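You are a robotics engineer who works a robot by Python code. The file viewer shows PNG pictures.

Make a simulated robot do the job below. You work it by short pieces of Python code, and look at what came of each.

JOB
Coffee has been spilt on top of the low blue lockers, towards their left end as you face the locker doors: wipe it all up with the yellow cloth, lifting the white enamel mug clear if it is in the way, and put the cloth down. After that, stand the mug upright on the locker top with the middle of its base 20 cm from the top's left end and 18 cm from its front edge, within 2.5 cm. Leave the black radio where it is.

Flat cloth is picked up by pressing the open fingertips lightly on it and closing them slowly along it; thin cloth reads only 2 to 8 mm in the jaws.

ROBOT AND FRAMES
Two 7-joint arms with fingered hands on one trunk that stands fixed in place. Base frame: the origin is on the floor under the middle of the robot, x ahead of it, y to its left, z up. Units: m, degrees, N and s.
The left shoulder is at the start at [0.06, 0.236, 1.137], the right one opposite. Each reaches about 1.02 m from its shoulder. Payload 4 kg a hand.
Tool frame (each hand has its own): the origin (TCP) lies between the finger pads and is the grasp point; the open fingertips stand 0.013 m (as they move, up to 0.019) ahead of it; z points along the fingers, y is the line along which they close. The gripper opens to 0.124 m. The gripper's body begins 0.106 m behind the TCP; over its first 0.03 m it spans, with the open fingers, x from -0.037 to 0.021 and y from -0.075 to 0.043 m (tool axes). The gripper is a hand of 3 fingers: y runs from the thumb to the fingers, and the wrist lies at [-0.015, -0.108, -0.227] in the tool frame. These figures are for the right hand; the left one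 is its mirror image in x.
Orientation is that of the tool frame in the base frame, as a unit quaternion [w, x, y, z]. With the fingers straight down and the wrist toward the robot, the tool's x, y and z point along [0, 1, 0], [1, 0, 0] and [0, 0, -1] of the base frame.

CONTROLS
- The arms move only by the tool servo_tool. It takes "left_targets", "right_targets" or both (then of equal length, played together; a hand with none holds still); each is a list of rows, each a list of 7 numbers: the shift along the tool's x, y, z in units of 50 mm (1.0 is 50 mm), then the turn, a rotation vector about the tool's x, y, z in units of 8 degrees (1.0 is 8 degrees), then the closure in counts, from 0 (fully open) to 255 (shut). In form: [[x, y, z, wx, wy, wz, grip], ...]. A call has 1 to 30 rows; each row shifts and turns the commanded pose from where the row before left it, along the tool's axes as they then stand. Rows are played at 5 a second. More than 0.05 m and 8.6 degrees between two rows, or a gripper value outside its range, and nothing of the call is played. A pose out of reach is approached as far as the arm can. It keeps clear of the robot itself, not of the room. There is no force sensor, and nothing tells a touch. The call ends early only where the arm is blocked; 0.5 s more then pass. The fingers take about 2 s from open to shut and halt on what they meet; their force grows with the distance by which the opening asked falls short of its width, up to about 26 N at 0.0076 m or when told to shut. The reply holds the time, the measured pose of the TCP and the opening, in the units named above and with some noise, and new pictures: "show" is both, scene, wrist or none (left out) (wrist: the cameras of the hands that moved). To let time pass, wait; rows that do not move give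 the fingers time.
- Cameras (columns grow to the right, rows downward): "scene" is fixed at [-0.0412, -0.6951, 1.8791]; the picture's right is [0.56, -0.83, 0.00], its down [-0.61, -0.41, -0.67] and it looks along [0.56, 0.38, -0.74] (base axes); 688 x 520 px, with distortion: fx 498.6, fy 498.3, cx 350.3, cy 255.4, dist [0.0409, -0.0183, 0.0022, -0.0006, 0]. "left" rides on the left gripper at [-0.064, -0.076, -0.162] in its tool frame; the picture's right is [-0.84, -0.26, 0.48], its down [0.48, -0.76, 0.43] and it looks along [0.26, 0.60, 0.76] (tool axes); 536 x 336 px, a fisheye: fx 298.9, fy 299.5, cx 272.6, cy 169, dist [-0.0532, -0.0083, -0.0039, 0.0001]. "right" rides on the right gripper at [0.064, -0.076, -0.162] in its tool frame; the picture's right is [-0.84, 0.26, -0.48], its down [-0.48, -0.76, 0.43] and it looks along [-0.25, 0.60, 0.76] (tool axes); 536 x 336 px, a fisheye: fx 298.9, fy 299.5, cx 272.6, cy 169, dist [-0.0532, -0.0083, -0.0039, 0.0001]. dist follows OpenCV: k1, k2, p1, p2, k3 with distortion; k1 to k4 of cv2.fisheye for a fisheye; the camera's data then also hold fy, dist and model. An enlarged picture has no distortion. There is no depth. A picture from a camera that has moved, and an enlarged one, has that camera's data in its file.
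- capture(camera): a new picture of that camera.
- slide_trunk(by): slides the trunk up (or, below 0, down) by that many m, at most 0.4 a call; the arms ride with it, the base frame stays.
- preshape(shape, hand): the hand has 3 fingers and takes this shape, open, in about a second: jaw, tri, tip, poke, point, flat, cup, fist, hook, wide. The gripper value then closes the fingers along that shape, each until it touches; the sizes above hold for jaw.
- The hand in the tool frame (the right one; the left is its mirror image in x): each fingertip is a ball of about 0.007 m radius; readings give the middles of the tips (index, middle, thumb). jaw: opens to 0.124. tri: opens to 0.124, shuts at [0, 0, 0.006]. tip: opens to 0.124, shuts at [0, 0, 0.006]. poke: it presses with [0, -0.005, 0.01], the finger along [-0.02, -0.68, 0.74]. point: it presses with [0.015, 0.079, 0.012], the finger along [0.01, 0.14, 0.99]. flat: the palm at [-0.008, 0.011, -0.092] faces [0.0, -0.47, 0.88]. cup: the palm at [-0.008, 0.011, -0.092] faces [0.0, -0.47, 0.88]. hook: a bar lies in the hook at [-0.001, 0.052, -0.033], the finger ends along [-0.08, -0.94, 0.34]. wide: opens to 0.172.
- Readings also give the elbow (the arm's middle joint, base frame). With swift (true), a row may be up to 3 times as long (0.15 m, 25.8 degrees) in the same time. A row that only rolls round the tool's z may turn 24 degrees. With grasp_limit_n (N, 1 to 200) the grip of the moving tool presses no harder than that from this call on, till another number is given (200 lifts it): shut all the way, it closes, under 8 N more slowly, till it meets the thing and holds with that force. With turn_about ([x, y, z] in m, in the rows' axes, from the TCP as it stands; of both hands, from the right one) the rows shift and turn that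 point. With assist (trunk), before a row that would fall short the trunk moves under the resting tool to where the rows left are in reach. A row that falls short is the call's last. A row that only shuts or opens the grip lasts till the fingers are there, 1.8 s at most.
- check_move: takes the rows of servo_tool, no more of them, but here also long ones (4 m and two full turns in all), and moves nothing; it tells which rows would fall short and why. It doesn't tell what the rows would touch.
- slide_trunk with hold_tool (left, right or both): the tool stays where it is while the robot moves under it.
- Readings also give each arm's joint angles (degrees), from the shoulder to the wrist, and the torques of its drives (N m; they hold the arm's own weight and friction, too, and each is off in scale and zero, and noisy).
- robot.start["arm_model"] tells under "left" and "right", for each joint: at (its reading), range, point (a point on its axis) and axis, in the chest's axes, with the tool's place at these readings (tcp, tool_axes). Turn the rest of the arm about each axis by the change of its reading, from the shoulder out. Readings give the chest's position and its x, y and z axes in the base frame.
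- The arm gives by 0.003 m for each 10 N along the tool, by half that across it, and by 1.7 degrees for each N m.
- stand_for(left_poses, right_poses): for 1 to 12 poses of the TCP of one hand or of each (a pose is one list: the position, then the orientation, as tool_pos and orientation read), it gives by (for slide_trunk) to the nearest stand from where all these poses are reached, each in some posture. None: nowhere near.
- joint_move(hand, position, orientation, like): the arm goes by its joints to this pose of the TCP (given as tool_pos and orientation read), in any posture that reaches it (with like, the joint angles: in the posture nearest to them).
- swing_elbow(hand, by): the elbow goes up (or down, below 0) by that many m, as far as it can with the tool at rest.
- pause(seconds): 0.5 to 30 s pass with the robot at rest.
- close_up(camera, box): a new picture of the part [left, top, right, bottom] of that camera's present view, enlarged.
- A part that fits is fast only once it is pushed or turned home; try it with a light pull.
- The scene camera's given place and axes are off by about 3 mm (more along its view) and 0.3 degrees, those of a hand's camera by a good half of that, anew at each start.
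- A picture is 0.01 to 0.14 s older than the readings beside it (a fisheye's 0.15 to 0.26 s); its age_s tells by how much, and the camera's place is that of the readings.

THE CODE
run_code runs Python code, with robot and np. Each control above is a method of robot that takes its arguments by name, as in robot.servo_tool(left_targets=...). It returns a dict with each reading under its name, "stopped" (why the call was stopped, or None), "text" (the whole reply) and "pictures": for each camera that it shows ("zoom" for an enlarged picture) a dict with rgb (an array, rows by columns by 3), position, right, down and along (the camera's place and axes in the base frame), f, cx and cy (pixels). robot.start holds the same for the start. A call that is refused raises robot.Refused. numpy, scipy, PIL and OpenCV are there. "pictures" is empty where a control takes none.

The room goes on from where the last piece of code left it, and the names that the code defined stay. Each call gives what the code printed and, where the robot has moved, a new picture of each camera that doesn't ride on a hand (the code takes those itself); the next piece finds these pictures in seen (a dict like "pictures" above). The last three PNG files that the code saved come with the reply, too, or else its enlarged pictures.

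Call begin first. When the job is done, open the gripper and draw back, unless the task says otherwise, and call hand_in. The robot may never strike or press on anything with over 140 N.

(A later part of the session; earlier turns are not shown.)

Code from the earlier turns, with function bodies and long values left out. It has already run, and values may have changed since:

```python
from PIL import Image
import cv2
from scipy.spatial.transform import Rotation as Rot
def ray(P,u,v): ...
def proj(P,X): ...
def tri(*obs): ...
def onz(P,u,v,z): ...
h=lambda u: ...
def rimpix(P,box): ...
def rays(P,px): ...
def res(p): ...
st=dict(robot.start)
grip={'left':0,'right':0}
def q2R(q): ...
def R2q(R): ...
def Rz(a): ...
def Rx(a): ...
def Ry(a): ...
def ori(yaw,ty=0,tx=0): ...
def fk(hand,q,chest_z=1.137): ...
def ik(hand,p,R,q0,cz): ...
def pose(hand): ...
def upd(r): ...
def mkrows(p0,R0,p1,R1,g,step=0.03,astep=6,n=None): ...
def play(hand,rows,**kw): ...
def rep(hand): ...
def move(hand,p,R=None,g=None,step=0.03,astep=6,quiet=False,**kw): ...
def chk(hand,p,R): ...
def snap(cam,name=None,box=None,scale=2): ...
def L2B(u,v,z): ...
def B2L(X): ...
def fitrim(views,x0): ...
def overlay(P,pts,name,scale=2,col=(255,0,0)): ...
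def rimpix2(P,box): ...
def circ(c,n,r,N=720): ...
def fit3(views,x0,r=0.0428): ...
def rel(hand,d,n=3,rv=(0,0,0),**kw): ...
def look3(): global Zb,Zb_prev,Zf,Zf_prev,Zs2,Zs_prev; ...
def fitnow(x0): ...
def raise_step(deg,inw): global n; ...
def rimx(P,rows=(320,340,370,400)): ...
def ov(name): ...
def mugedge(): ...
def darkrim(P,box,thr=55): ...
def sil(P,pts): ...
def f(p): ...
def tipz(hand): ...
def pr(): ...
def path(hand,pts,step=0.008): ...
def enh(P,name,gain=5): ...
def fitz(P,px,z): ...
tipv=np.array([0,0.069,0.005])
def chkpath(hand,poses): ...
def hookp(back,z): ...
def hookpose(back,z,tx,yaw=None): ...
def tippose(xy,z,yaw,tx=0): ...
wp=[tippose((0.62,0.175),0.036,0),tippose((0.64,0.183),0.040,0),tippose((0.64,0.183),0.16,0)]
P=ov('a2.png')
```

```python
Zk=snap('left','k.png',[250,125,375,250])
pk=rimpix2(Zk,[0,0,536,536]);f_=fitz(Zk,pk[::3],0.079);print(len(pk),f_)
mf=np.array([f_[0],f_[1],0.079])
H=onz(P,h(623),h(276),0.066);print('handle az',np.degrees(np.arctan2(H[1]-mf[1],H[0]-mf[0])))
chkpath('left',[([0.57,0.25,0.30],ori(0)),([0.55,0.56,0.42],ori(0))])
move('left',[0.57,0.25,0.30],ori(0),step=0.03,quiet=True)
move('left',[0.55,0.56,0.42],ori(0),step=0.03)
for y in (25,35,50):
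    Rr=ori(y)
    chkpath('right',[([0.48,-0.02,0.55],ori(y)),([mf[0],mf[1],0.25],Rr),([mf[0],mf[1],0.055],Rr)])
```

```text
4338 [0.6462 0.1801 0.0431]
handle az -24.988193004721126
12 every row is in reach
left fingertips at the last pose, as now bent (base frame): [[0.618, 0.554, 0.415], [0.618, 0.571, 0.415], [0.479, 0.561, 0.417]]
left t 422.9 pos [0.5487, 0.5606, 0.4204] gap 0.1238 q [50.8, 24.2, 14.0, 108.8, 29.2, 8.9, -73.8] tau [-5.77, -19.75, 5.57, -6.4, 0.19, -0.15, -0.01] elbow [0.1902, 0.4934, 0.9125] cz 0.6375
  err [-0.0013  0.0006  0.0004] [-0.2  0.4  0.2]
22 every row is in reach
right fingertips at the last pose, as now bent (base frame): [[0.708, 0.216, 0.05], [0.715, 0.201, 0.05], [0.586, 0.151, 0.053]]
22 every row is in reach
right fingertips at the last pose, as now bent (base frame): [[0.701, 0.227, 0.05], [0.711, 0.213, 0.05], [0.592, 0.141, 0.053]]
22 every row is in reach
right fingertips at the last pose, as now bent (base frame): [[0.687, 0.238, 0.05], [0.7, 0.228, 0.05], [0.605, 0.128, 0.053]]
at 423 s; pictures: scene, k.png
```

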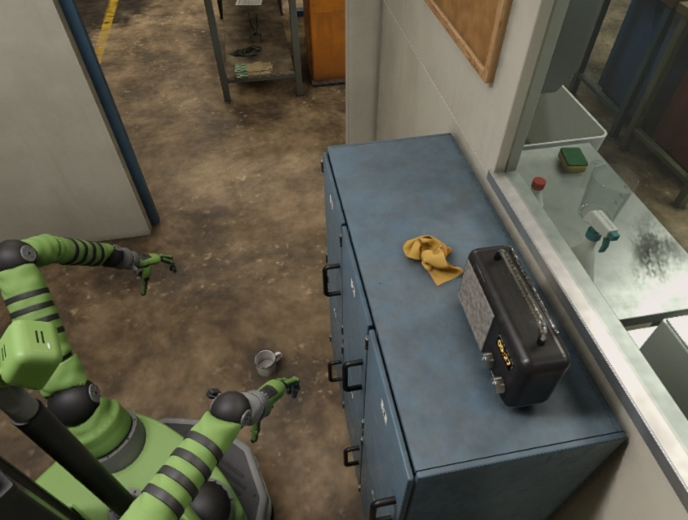

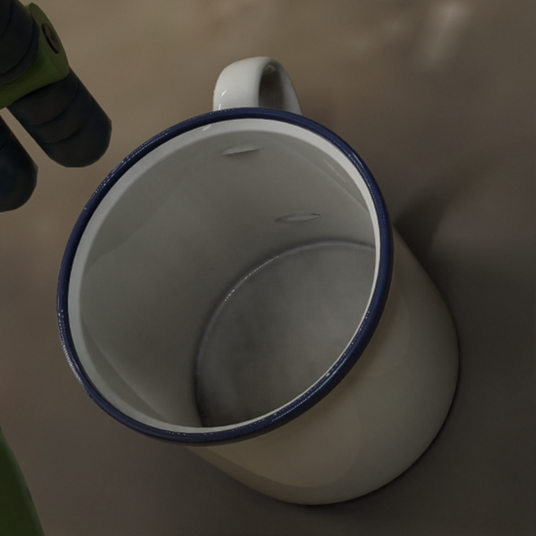

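```python
def safe_move(hand,p,R,seg=0.06,step=0.02,vmin=-0.15,**kw):
    p0,R0=pose(hand);p=np.array(p,float);rv=Rot.from_matrix(R@R0.T).as_rotvec()
    N=max(1,int(np.ceil(np.linalg.norm(p-p0)/seg)))
    for i in range(1,N+1):
        r=move(hand,p0+(p-p0)*i/N,Rot.from_rotvec(rv*i/N).as_matrix()@R0,step=step,quiet=True,**kw)
        el=np.array(st[hand+'_elbow']);ev=B2L(el)
        print(st[hand+'_tool_pos'],'elbow',el,'v',round(ev[1],3),st[hand+'_joint angles'],st[hand+'_finger_gap'])
        if r['stopped'] or (ev[1]>vmin and el[2]<1.2): print('halt');return False
    return True
Rr=ori(40)
ok=safe_move('right',[0.42,0.03,0.66],Rr,seg=0.08)
if ok: ok=safe_move('right',[0.56,0.13,0.40],Rr,seg=0.06)
```

```text
[0.3289, -0.1823, 0.7027] elbow [-0.1272 -0.3337  0.9768] v -0.476 [3.5, -33.2, 24.6, 140.0, -13.9, 40.5, 12.5] 0.1223
[0.36, -0.1134, 0.6913] elbow [-0.0586 -0.3386  1.0039] v -0.424 [4.2, -22.0, 33.8, 137.2, -16.3, 34.6, 15.5] 0.1223
[0.3889, -0.0407, 0.6749] elbow [ 0.0381 -0.3433  1.0189] v -0.352 [8.0, -8.2, 45.7, 132.8, -26.4, 29.8, 23.7] 0.1223
[0.4197, 0.0314, 0.6609] elbow [ 0.1524 -0.3487  1.0097] v -0.268 [4.1, 9.5, 50.3, 125.6, -46.2, 32.0, 35.4] 0.1223
[0.4416, 0.0474, 0.6169] elbow [ 0.2053 -0.3348  0.9966] v -0.24 [-2.3, 17.3, 43.2, 125.5, -61.0, 29.8, 47.6] 0.1223
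[0.4665, 0.0651, 0.5741] elbow [ 0.2513 -0.3138  0.9789] v -0.223 [-6.0, 24.9, 37.9, 124.1, -74.3, 28.5, 58.1] 0.1223
[0.4888, 0.082, 0.5297] elbow [ 0.2912 -0.2899  0.958 ] v -0.212 [-9.3, 31.7, 32.3, 122.0, -85.6, 26.6, 67.1] 0.1223
[0.5138, 0.0959, 0.4868] elbow [ 0.3275 -0.2686  0.9309] v -0.201 [-10.8, 38.6, 28.7, 118.5, -95.0, 26.0, 73.5] 0.1223
[0.537, 0.1115, 0.4435] elbow [ 0.3617 -0.2466  0.8992] v -0.193 [-11.7, 46.0, 26.5, 114.2, -103.0, 26.6, 78.5] 0.1223
[0.5585, 0.1295, 0.4016] elbow [ 0.3898 -0.2264  0.8594] v -0.187 [-11.7, 53.3, 25.3, 108.7, -108.6, 26.6, 81.3] 0.1223
at 437 s; pictures: scene
```

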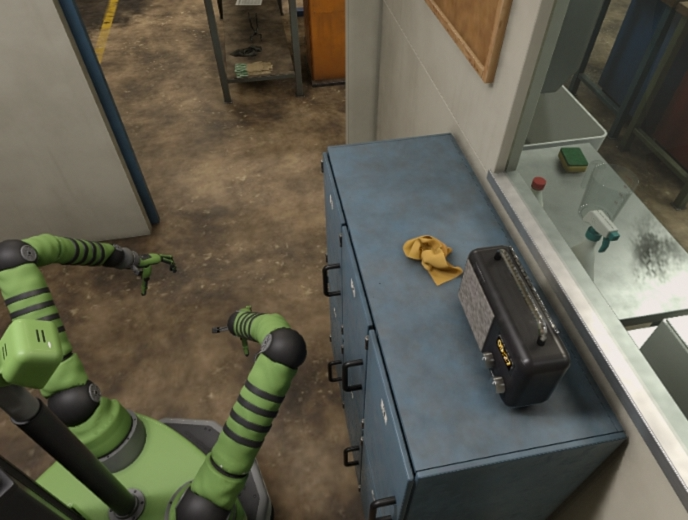

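```python
ok=safe_move('right',[mf[0],mf[1],0.25],Rr,seg=0.06)
if ok: ok=safe_move('right',[mf[0],mf[1],0.135],Rr,seg=0.06,step=0.012)
upd(robot.pause(seconds=0.5))
C=circ(mf,np.array([0,0,1.]),0.0428,60)
P=snap('right');p,R=pose('right');overlay(P,np.r_[C,[p]],'a1.png')
c0=proj(P,mf)[0];print(c0)
Zk=snap('right','k.png',[int(c0[0]-70),int(c0[1]-70),int(c0[0]+70),min(336,int(c0[1]+70))])
pk=rimpix2(Zk,[0,0,536,536]);print(len(pk))
if len(pk)>100: print(fitz(Zk,pk[::3],0.079))
```

```text
[0.5815, 0.145, 0.363] elbow [ 0.411  -0.2107  0.8278] v -0.183 [-11.9, 59.8, 24.1, 102.7, -111.3, 26.2, 81.2] 0.1223
[0.6026, 0.1539, 0.3232] elbow [ 0.4285 -0.1968  0.7897] v -0.181 [-11.3, 65.6, 23.4, 97.4, -115.1, 26.0, 82.4] 0.1223
[0.6247, 0.168, 0.2885] elbow [ 0.437  -0.1753  0.7578] v -0.19 [-12.1, 71.5, 21.8, 90.1, -114.2, 24.0, 79.3] 0.1223
[0.6461, 0.179, 0.251] elbow [ 0.4431 -0.1543  0.7168] v -0.201 [-12.8, 77.4, 20.2, 82.1, -112.4, 21.8, 75.8] 0.1223
[0.6457, 0.1815, 0.1935] elbow [ 0.4468 -0.1524  0.6693] v -0.2 [-10.8, 84.6, 20.9, 77.4, -120.2, 22.0, 79.6] 0.1223
[0.6466, 0.1795, 0.1351] elbow [ 0.4484 -0.1457  0.6143] v -0.203 [-9.1, 91.9, 21.1, 71.4, -125.7, 21.7, 80.8] 0.1223
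[228.6626 251.9391]
4707
[0.6496 0.1782 0.0433]
at 445 s; pictures: scene, a1.png, k.png
```

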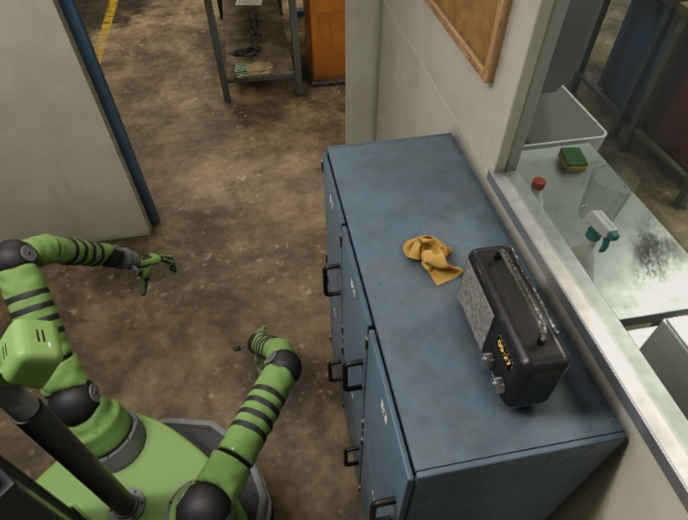

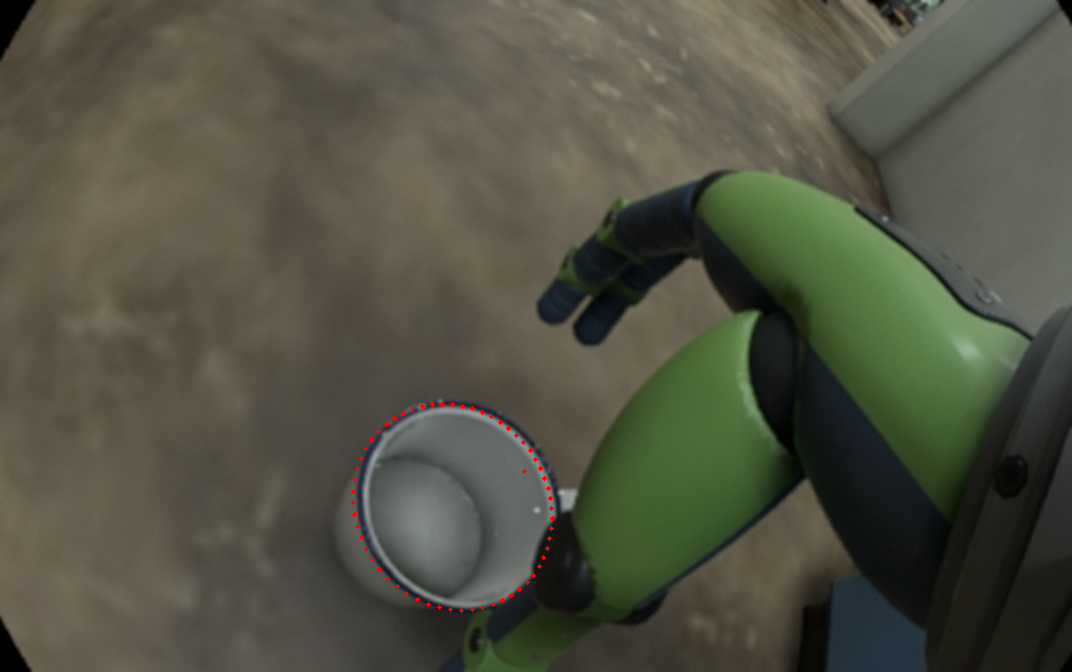

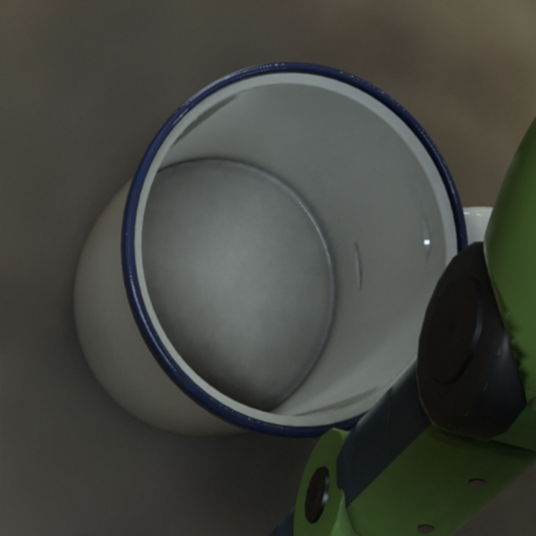

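```python
p,R=pose('right')
Pt=dict(P);Pt['position']=R.T@(P['position']-p)
for k in('right','down','along'):Pt[k]=R.T@P[k]
print('pred tips',(proj(Pt,np.array(st['right_fingertips']))+.5)*2)
def onx(u,v,x):
    o,d=ray(Pt,h(u),h(v));return (o+d*(x-o[0])/d[0]).round(4)
for nm,u,v,x in [('open IP',478,640,0.01),('open MCP',558,565,0.014),('g98 IP',480,643,0.01),('g65 IP',497,525,0.01),('g65 MCP',565,462,0.014),('g75 IP',493,543,0.01),('shut IP',533,432,0.01),('shut MCP',588,390,0.014),
  ('open DIP',568,266,0.018),('open PIP',614,217,0.021),('g65 DIP',550,310,0.018),('g65 PIP',596,240,0.021),('shut DIP',525,380,0.018),('shut PIP',577,298,0.021)]:
    print(nm,onx(u,v,x))
Rv=ori(-60)
chk('left',[0.50,0.47,0.20],Rv)
```

```text
pred tips [[550.3085 305.3648]
 [587.0503 329.4247]
 [455.3623 674.6239]]
open IP [ 0.01   -0.0603 -0.032 ]
open MCP [ 0.014  -0.0467 -0.0686]
g98 IP [ 0.01   -0.0611 -0.0337]
g65 IP [ 0.01   -0.0272 -0.0198]
g65 MCP [ 0.014  -0.0217 -0.0591]
g75 IP [ 0.01   -0.0328 -0.0211]
shut IP [ 0.01    0.0008 -0.0242]
shut MCP [ 0.014  -0.0036 -0.0607]
open DIP [ 0.018   0.0572 -0.0303]
open PIP [ 0.021  0.049 -0.064]
g65 DIP [ 0.018   0.0395 -0.0276]
g65 PIP [ 0.021   0.0461 -0.0558]
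shut DIP [ 0.018   0.0131 -0.0268]
shut PIP [ 0.021   0.024  -0.0551]
every row is in reach
left fingertips at the last pose, as now bent (base frame): [[0.527, 0.406, 0.193], [0.542, 0.415, 0.193], [0.465, 0.531, 0.196]]
at 445 s; pictures: scene
```

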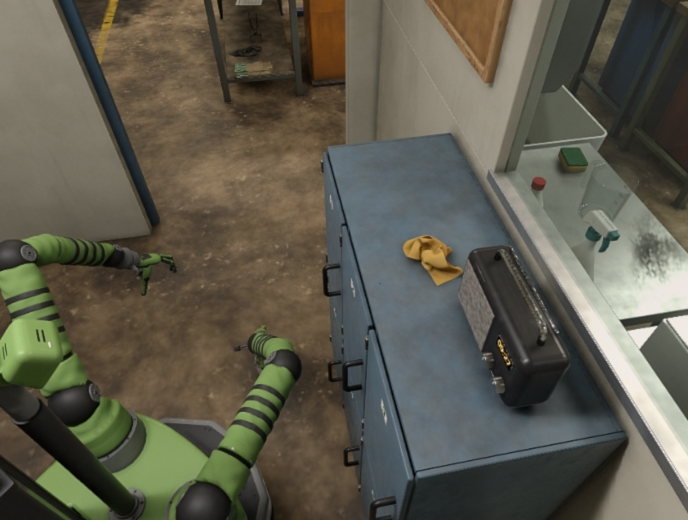

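```python
move('left',[0.50,0.47,0.20],Rv,step=0.03)
upd(robot.pause(seconds=0.5))
Pl=snap('left','l.png');p,R=pose('right');c1=proj(Pl,p+[0,0,0.01])[0];print(c1)
```

```text
left t 448.1 pos [0.5006, 0.4699, 0.1989] gap 0.1238 q [61.9, 53.7, 24.3, 99.1, 4.9, 26.7, -115.3] tau [-6.11, -21.45, 7.34, -2.04, 0.16, 0.4, -0.01] elbow [0.2336, 0.5827, 0.7296] cz 0.6343
  err [ 0.0006 -0.0001 -0.0011] [ 0.3 -0.2 -0.2]
[247.5209  41.0658]
at 449 s; pictures: scene, l.png
```

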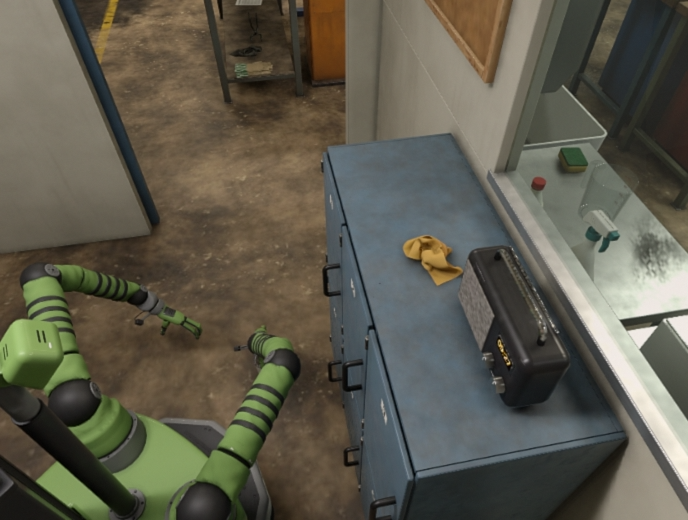

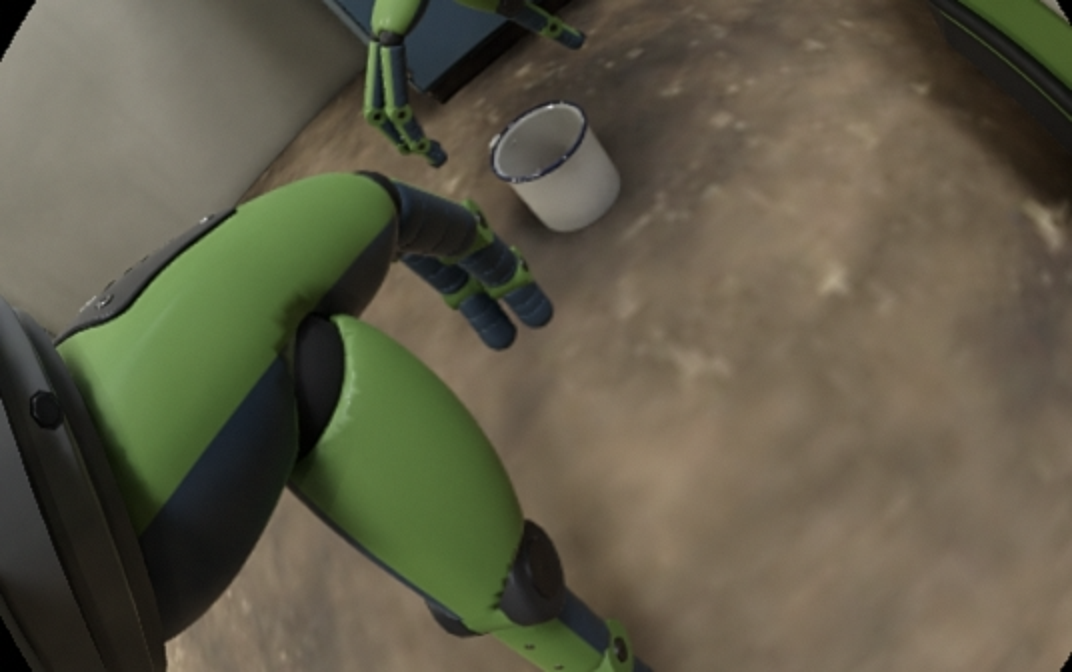

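```python
Rv=ori(-35,0,-22)
chk('left',[0.56,0.50,0.13],Rv)
move('left',[0.56,0.50,0.13],Rv,step=0.02)
upd(robot.pause(seconds=0.5))
Pl=snap('left','l.png')
def side(yr=(-0.1,0.1),zr=(-0.11,0.10),res=0.0005):
    p,R=pose('right')
    ys=np.arange(yr[0],yr[1],res);zs=np.arange(zr[0],zr[1],res);Y,Z=np.meshgrid(ys,zs)
    X=p+Y.reshape(-1,1)*R[:,1]+Z.reshape(-1,1)*R[:,2]
    uv=proj(Pl,X[::97]);b=[max(0,int(uv[:,0].min())),max(0,int(uv[:,1].min())),min(536,int(uv[:,0].max())+1),min(336,int(uv[:,1].max())+1)]
    Q=snap('left',None,b);Xc=X-Q['position'];d=Xc@Q['along']
    u=(Xc@Q['right']/d*Q['f']+Q['cx']).reshape(Y.shape).astype(np.float32);v=(Xc@Q['down']/d*Q['f']+Q['cy']).reshape(Y.shape).astype(np.float32)
    im=cv2.remap(Q['rgb'],u,v,cv2.INTER_LINEAR);im=np.clip(im*1.5,0,255).astype(np.uint8)
    for y in np.arange(-0.1,0.1,0.02): im[::3,int(round((y-yr[0])/res))]=(255,255,0) if abs(y)<1e-6 else (200,200,200)
    for z in np.arange(-0.1,0.099,0.02): im[int(round((z-zr[0])/res)),::3]=(255,255,0) if abs(z)<1e-6 else (200,200,200)
    return im
ims=[side()]
for g in (85,255):
    play('right',[[0,0,0,0,0,0,g]]);upd(robot.pause(seconds=1));print(st['right_finger_gap'],st['right_fingertips']);ims.append(side())
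Image.fromarray(np.hstack(ims)).save('jaw.png')
upd(robot.preshape(shape='tip',hand='right'));upd(robot.pause(seconds=0.5));print(st['right_finger_gap'],st['right_fingertips']);ims=[side()]
for g in (85,255):
    play('right',[[0,0,0,0,0,0,g]]);upd(robot.pause(seconds=1));print(st['right_finger_gap'],st['right_fingertips']);ims.append(side())
Image.fromarray(np.hstack(ims)).save('tip.png');grip['right']=255
```

```text
every row is in reach
left fingertips at the last pose, as now bent (base frame): [[0.609, 0.457, 0.151], [0.618, 0.471, 0.15], [0.507, 0.537, 0.101]]
left t 450.4 pos [0.5591, 0.5014, 0.1293] gap 0.1238 q [81.7, 77.5, 44.6, 85.0, 14.7, 24.3, -126.3] tau [-4.25, -21.0, 10.45, 0.17, 0.41, 0.64, 0.07] elbow [0.1451, 0.6163, 0.5539] cz 0.6343
  err [-0.0009  0.0014 -0.0007] [-0.2  0.3  0.2]
0.0827 [[0.0084, 0.0482, 0.0048], [-0.0089, 0.0477, 0.0052], [-0.0001, -0.0485, 0.0037]]
0.0001 [[0.0067, -0.0008, 0.0036], [-0.0087, 0.007, 0.006], [-0.0024, -0.0002, 0.0065]]
0.1242 [[-0.0003, 0.0686, 0.0051], [-0.0096, -0.0074, -0.0572], [-0.0012, -0.069, 0.0025]]
0.0814 [[-0.0005, 0.0484, 0.0051], [-0.008, -0.0078, -0.0578], [0.0002, -0.049, 0.0049]]
0.0001 [[-0.0002, 0.0042, 0.0046], [-0.0093, -0.0049, -0.0623], [0.0022, -0.0054, 0.0067]]
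at 469 s; pictures: scene, l.png, jaw.png, tip.png
```

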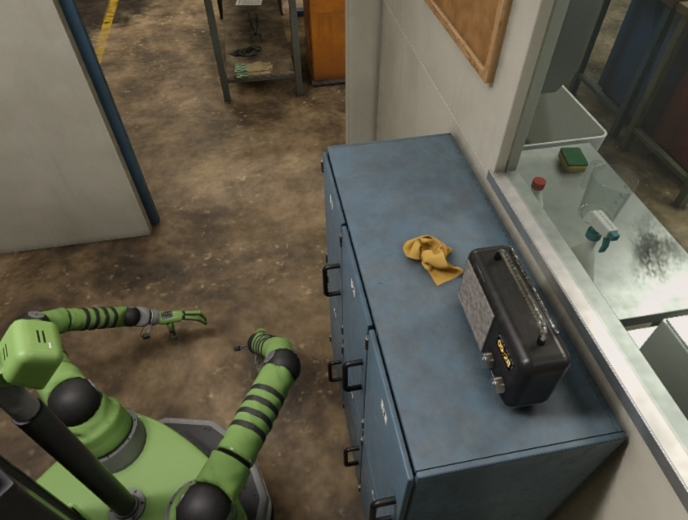

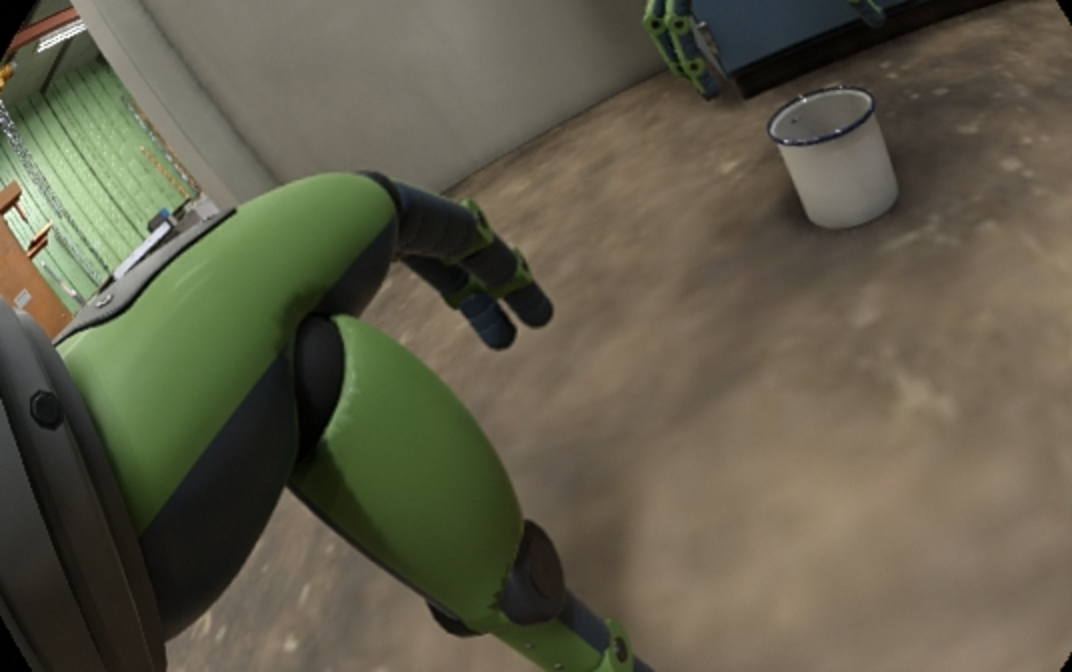

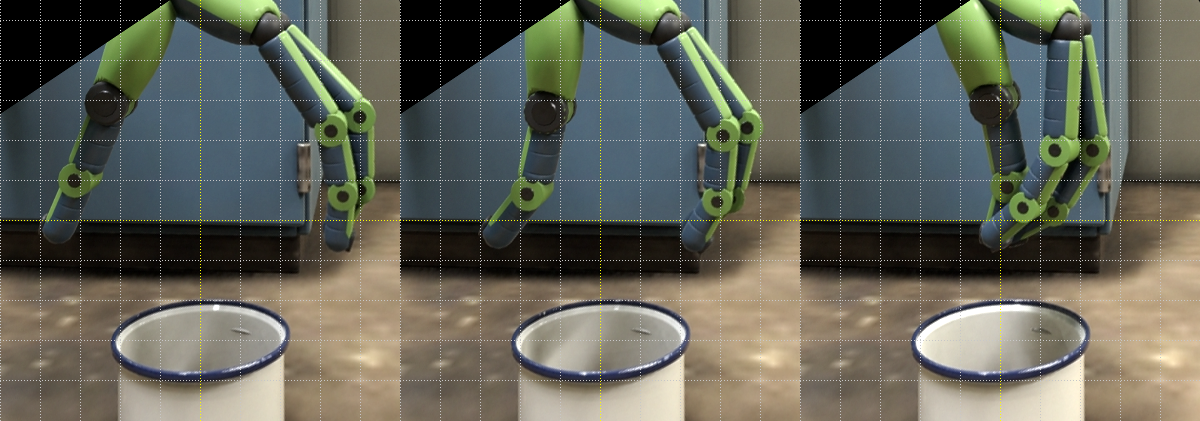

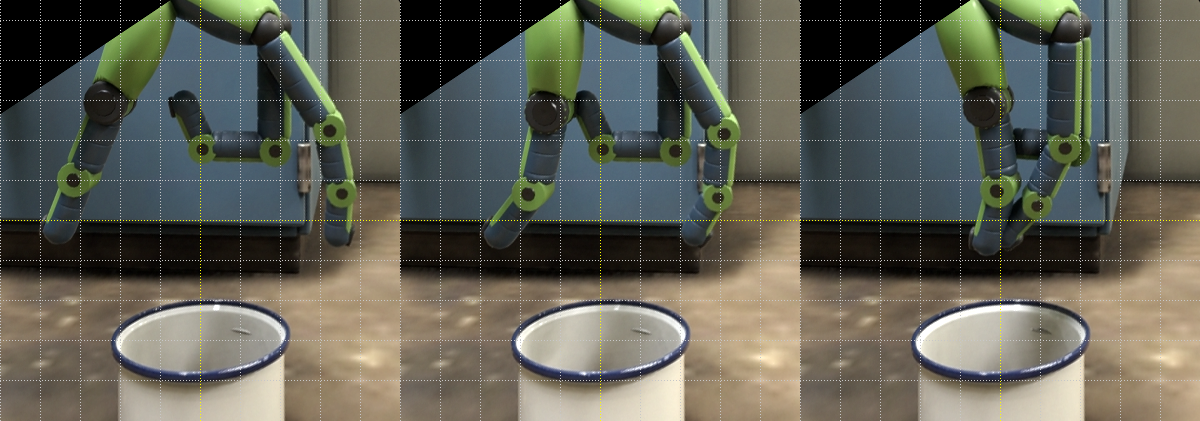

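```python
upd(robot.preshape(shape='jaw',hand='right'));grip['right']=0
play('right',[[0,0,0,0,0,0,165]]);grip['right']=165;print(st['right_finger_gap'],st['right_shape'])
mf=np.array([0.648,0.179,0.080])
yawp=40;ep=np.array([np.cos(np.radians(yawp)),np.sin(np.radians(yawp)),0])
Rp_=ori(yawp,0,-18)
pp=np.array([mf[0],mf[1],0.063])+0.040*ep-0.006*Rp_[:,2];print(pp)
chkpath('right',[(pp+[0,0,0.05],Rp_),(pp,Rp_)])
print(ik('right',L2B(0.2,0.18,1.13)+0.04*np.array([0.97,-0.26,0]),ori(-15,0,-18),np.array([9.6,53.9,31.6,70.4,-86.6,65.2,86.1]),1.217))
```

```text
0.0428 jaw
[0.6772 0.2035 0.0687]
5 right hand would fall short: row 4 (row 4: joint 2, 5 at its end (1 is at the shoulder); short by 0.018 m and 1.0 degrees; another posture of the arm reaches the last pose; with assist the robot looks for a place from which the rows are in reach)
right fingertips at the last pose, as now bent (base frame): [[0.695, 0.227, 0.072], [0.705, 0.214, 0.072], [0.659, 0.187, 0.052]]
(array([  16.,   52.,   31.,   70., -102.,   38.,   74.]), np.float64(0.0))
at 472 s; pictures: scene
```

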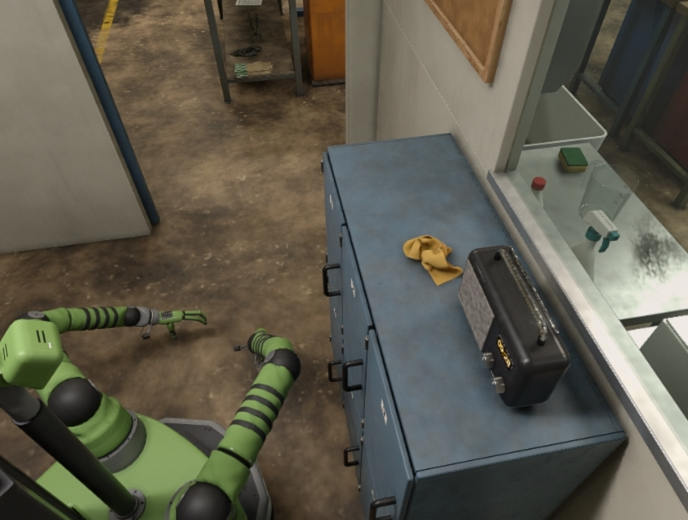

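```python
move('right',[0.63,0.17,0.28],ori(40),step=0.02)
q=np.array(st['right_joint angles']);ql=q.copy();ql[4]+=180;ql[5]*=-1;ql[6]-=180
pB=np.array([0.655,0.185,0.28])
qB,e=ik('right',pB,Rp_,ql,0.636);print(qB,e)
r=upd(robot.joint_move(hand='right',position=[float(x) for x in pB],orientation=R2q(Rp_),like=[float(x) for x in qB]));print(r['stopped']);rep('right');print(B2L(np.array(st['right_elbow'])))
chkpath('right',[(pp+[0,0,0.05],Rp_),(pp,Rp_),(pp+[0,0,0.2],Rp_),([0.62,0.13,0.66],ori(30,0,-18))])
```

```text
right t 474.5 pos [0.6318, 0.1695, 0.278] gap 0.0437 q [-11.9, 73.2, 21.5, 88.1, -114.5, 23.5, 78.8] tau [-8.85, -26.5, 6.71, -4.64, -0.13, -0.28, -0.04] elbow [0.4442, -0.1731, 0.7464] cz 0.6378
  err [ 0.0018 -0.0005 -0.002 ] [0.2 0.1 0.2]
[  5.  83.  39.  93.  22. -37. -84.] 0.0
None
right t 479.0 pos [0.6553, 0.1851, 0.2797] gap 0.0437 q [2.9, 81.1, 36.2, 93.6, 20.8, -35.8, -78.6] tau [-8.18, -23.8, 9.79, -1.94, -0.57, -0.25, 0.01] elbow [0.4561, -0.2418, 0.6671] cz 0.6366
[ 0.4604 -0.1296  0.6671]
20 every row is in reach
right fingertips at the last pose, as now bent (base frame): [[0.64, 0.152, 0.664], [0.647, 0.137, 0.664], [0.596, 0.118, 0.643]]
at 479 s; pictures: scene
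```

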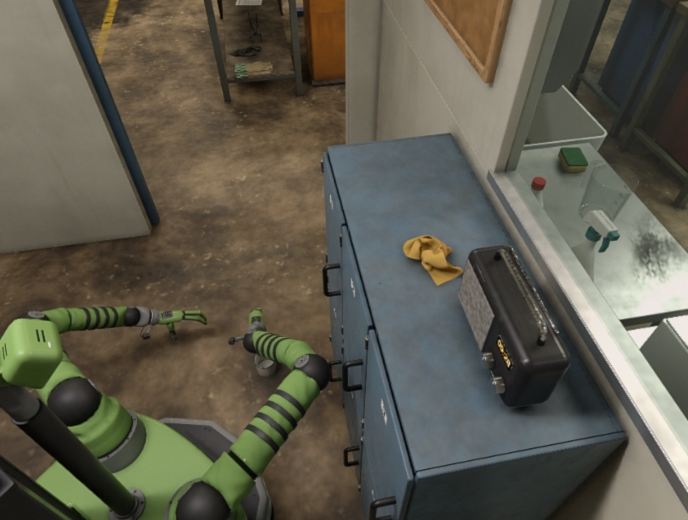

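```python
r=upd(robot.swing_elbow(hand='right',by=0.05));print(r['stopped']);rep('right');print(B2L(np.array(st['right_elbow'])))
chkpath('right',[(pp+[0,0,0.05],Rp_),(pp,Rp_),(pp+[0,0,0.2],Rp_)])
ok=safe_move('right',pp+[0,0,0.05],Rp_,seg=0.04,step=0.012,vmin=-0.14)
upd(robot.pause(seconds=0.5))
Image.fromarray(side(zr=(-0.08,0.14))).resize((800,880),Image.BICUBIC).save('s.png')
P=snap('right');p,R=pose('right');overlay(P,np.r_[circ(mf,np.array([0,0,1.]),0.0428,60),[p]],'a1.png')
```

```text
None
right t 480.0 pos [0.6555, 0.185, 0.28] gap 0.0437 q [-5.8, 76.0, 24.5, 93.7, 15.2, -32.5, -60.7] tau [-8.87, -25.75, 7.97, -3.09, -0.28, -0.36, 0.08] elbow [0.4523, -0.2057, 0.7126] cz 0.6363
[ 0.4377 -0.1578  0.7126]
11 every row is in reach
right fingertips at the last pose, as now bent (base frame): [[0.694, 0.229, 0.273], [0.704, 0.215, 0.272], [0.657, 0.187, 0.252]]
[0.6596, 0.1881, 0.2468] elbow [ 0.4559 -0.1966  0.6837] v -0.162 [-5.3, 80.3, 24.1, 90.2, 12.3, -32.6, -59.9] 0.0437
[0.6632, 0.1933, 0.217] elbow [ 0.4583 -0.1899  0.6578] v -0.165 [-4.8, 84.4, 23.7, 85.9, 9.4, -31.5, -59.2] 0.0437
[0.6701, 0.1963, 0.1821] elbow [ 0.4546 -0.183   0.6239] v -0.172 [-4.5, 89.0, 23.3, 81.2, 6.6, -31.5, -58.5] 0.0437
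[0.6736, 0.1982, 0.1505] elbow [ 0.4534 -0.1747  0.5949] v -0.179 [-3.7, 93.4, 23.4, 76.3, 3.1, -29.7, -57.4] 0.0437
[0.6763, 0.2033, 0.1208] elbow [ 0.448  -0.1696  0.5654] v -0.186 [-3.5, 98.0, 24.1, 70.8, 1.8, -28.6, -57.9] 0.0437
at 486 s; pictures: scene, s.png, a1.png
```

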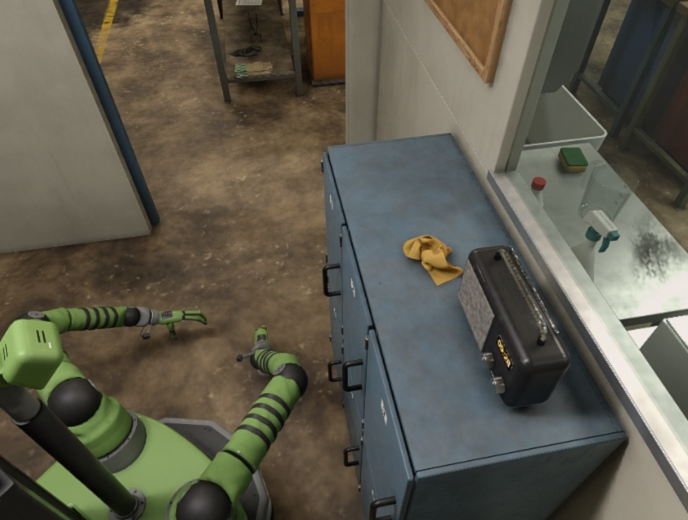

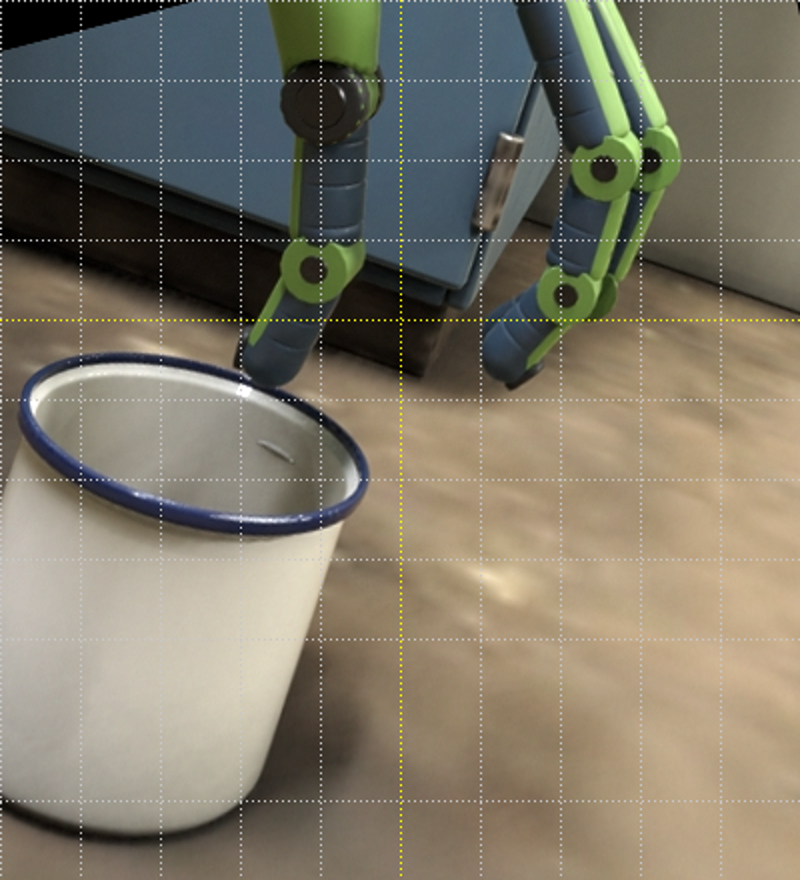

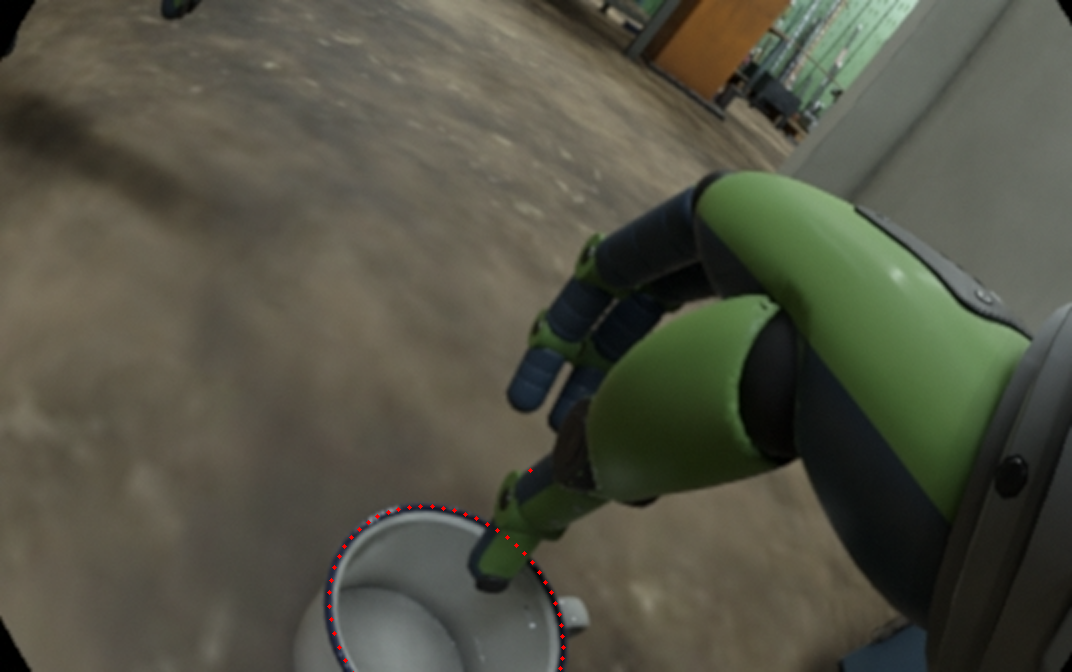

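```python
move('right',pp,Rp_,step=0.005)
upd(robot.pause(seconds=0.5));i0=side(zr=(-0.08,0.10))
rows=[[0.002*(-1)**i,0,0,0,0,0,int(g)] for i,g in enumerate(list(np.linspace(175,255,10))+[255]*6)]
play('right',rows,grasp_limit_n=200);grip['right']=255
upd(robot.pause(seconds=1));rep('right');print(st['right_fingertips'])
i1=side(zr=(-0.08,0.10))
Image.fromarray(np.hstack([i0,i1])).resize((1600,720),Image.BICUBIC).save('s.png')
snap('right','r.png');
```

```text
right t 488.9 pos [0.6756, 0.2036, 0.0687] gap 0.0437 q [-2.4, 105.5, 24.6, 61.9, -4.2, -26.1, -55.7] tau [-8.19, -24.52, 7.09, -2.38, -0.38, -0.5, 0.1] elbow [0.4291, -0.1571, 0.5149] cz 0.6336
  err [-0.0016  0.0001 -0.    ] [ 0.2  0.1 -0. ]
right t 495.4 pos [0.6756, 0.2035, 0.0684] gap 0.003 q [-2.4, 105.5, 24.6, 61.9, -4.2, -26.0, -55.8] tau [-8.96, -24.46, 7.31, -1.95, -0.29, -0.53, 0.06] elbow [0.4335, -0.1559, 0.5131] cz 0.6336
[[0.0071, 0.0079, 0.0041], [-0.0082, 0.0108, 0.0036], [0.0004, -0.0042, 0.0068]]
at 495 s; pictures: scene, s.png, r.png
```

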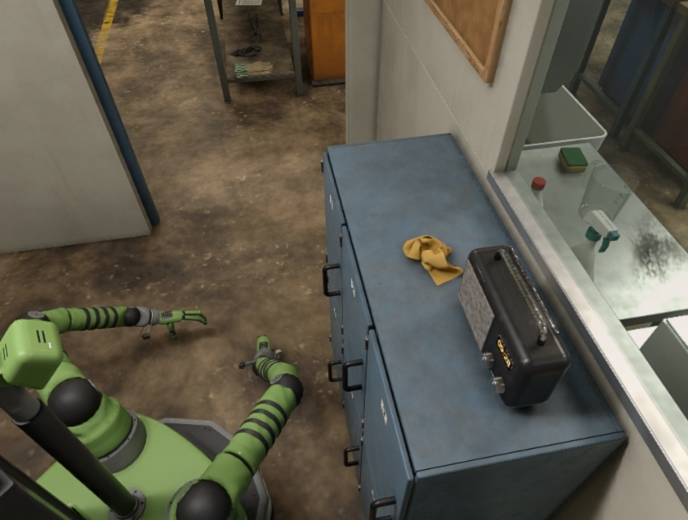

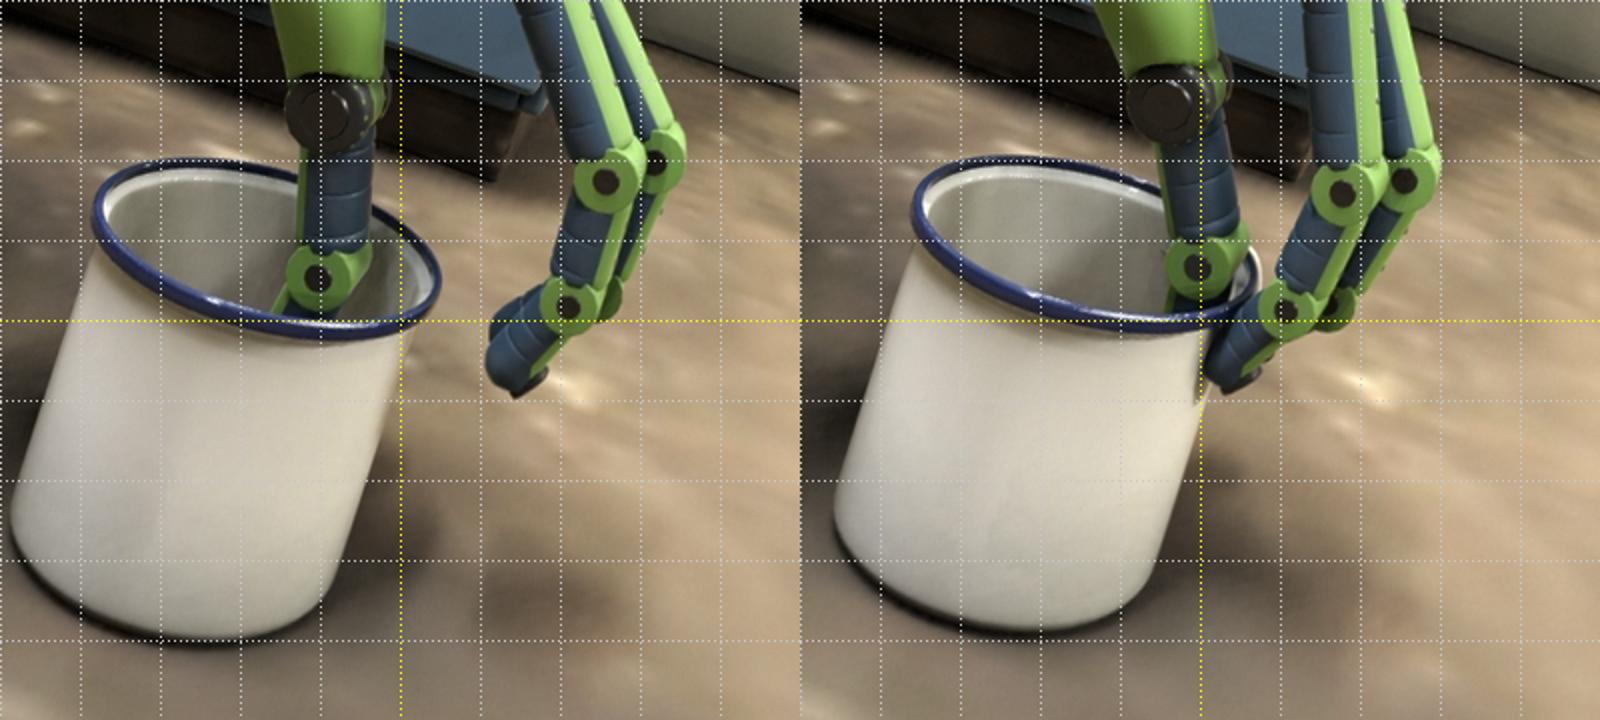

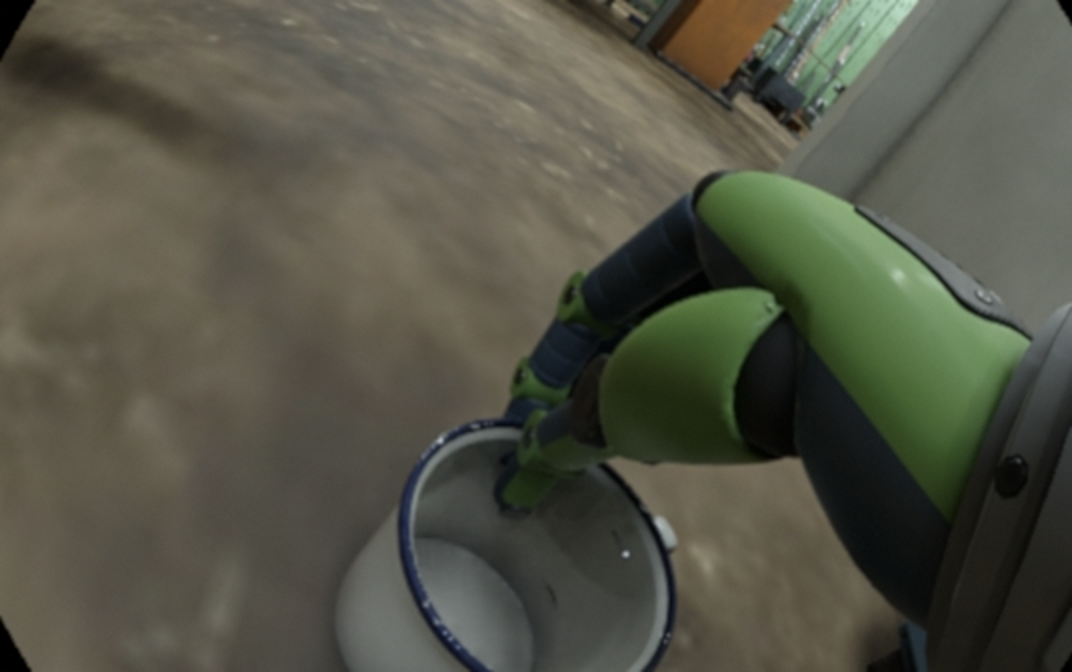

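```python
G0=snap('right',None,[160,190,350,336])
rel('right',[0,0,0.02],n=5);upd(robot.pause(seconds=0.5))
i0=side(zr=(-0.08,0.10));G1=snap('right',None,[160,190,350,336])
play('right',[[0.2*s,0,0,0,0,0,255] for s in (1,-1,-1,1,1,-1,-1,1)]+[[0,0.2*s,0.06*s,0,0,0,255] for s in (1,-1,-1,1,1,-1,-1,1)])
upd(robot.pause(seconds=0.5));i1=side(zr=(-0.08,0.10))
upd(robot.pause(seconds=30));i2=side(zr=(-0.08,0.10));G2=snap('right',None,[160,190,350,336])
rep('right');print(st['right_fingertips'])
Image.fromarray(np.hstack([i0,i1,i2])).resize((1800,540),Image.BICUBIC).save('s.png')
Image.fromarray(np.hstack([G0['rgb'],G1['rgb'],G2['rgb']])).save('g.png')
```

```text
right t 496.8 pos [0.6757, 0.2025, 0.0882] gap 0.0022 q [-2.9, 102.5, 24.0, 65.8, -2.2, -27.4, -56.0] tau [-9.18, -26.45, 7.43, -2.45, -0.32, -0.7, 0.04] elbow [0.4378, -0.1572, 0.5333] cz 0.6336
 tips [[0.0106, 0.0083, 0.0037], [-0.0082, 0.0108, 0.0036], [0.0012, -0.0037, 0.0068]]
right t 531.6 pos [0.6761, 0.2038, 0.0876] gap 0.004 q [-2.4, 103.3, 24.7, 64.9, -2.4, -27.1, -57.0] tau [-8.98, -26.08, 7.49, -2.15, -0.37, -0.56, 0.06] elbow [0.4363, -0.1601, 0.5331] cz 0.6393
[[0.0083, 0.0079, 0.0043], [-0.0111, 0.0101, 0.0035], [-0.0003, -0.0038, 0.0072]]
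at 532 s; pictures: scene, s.png, g.png
```

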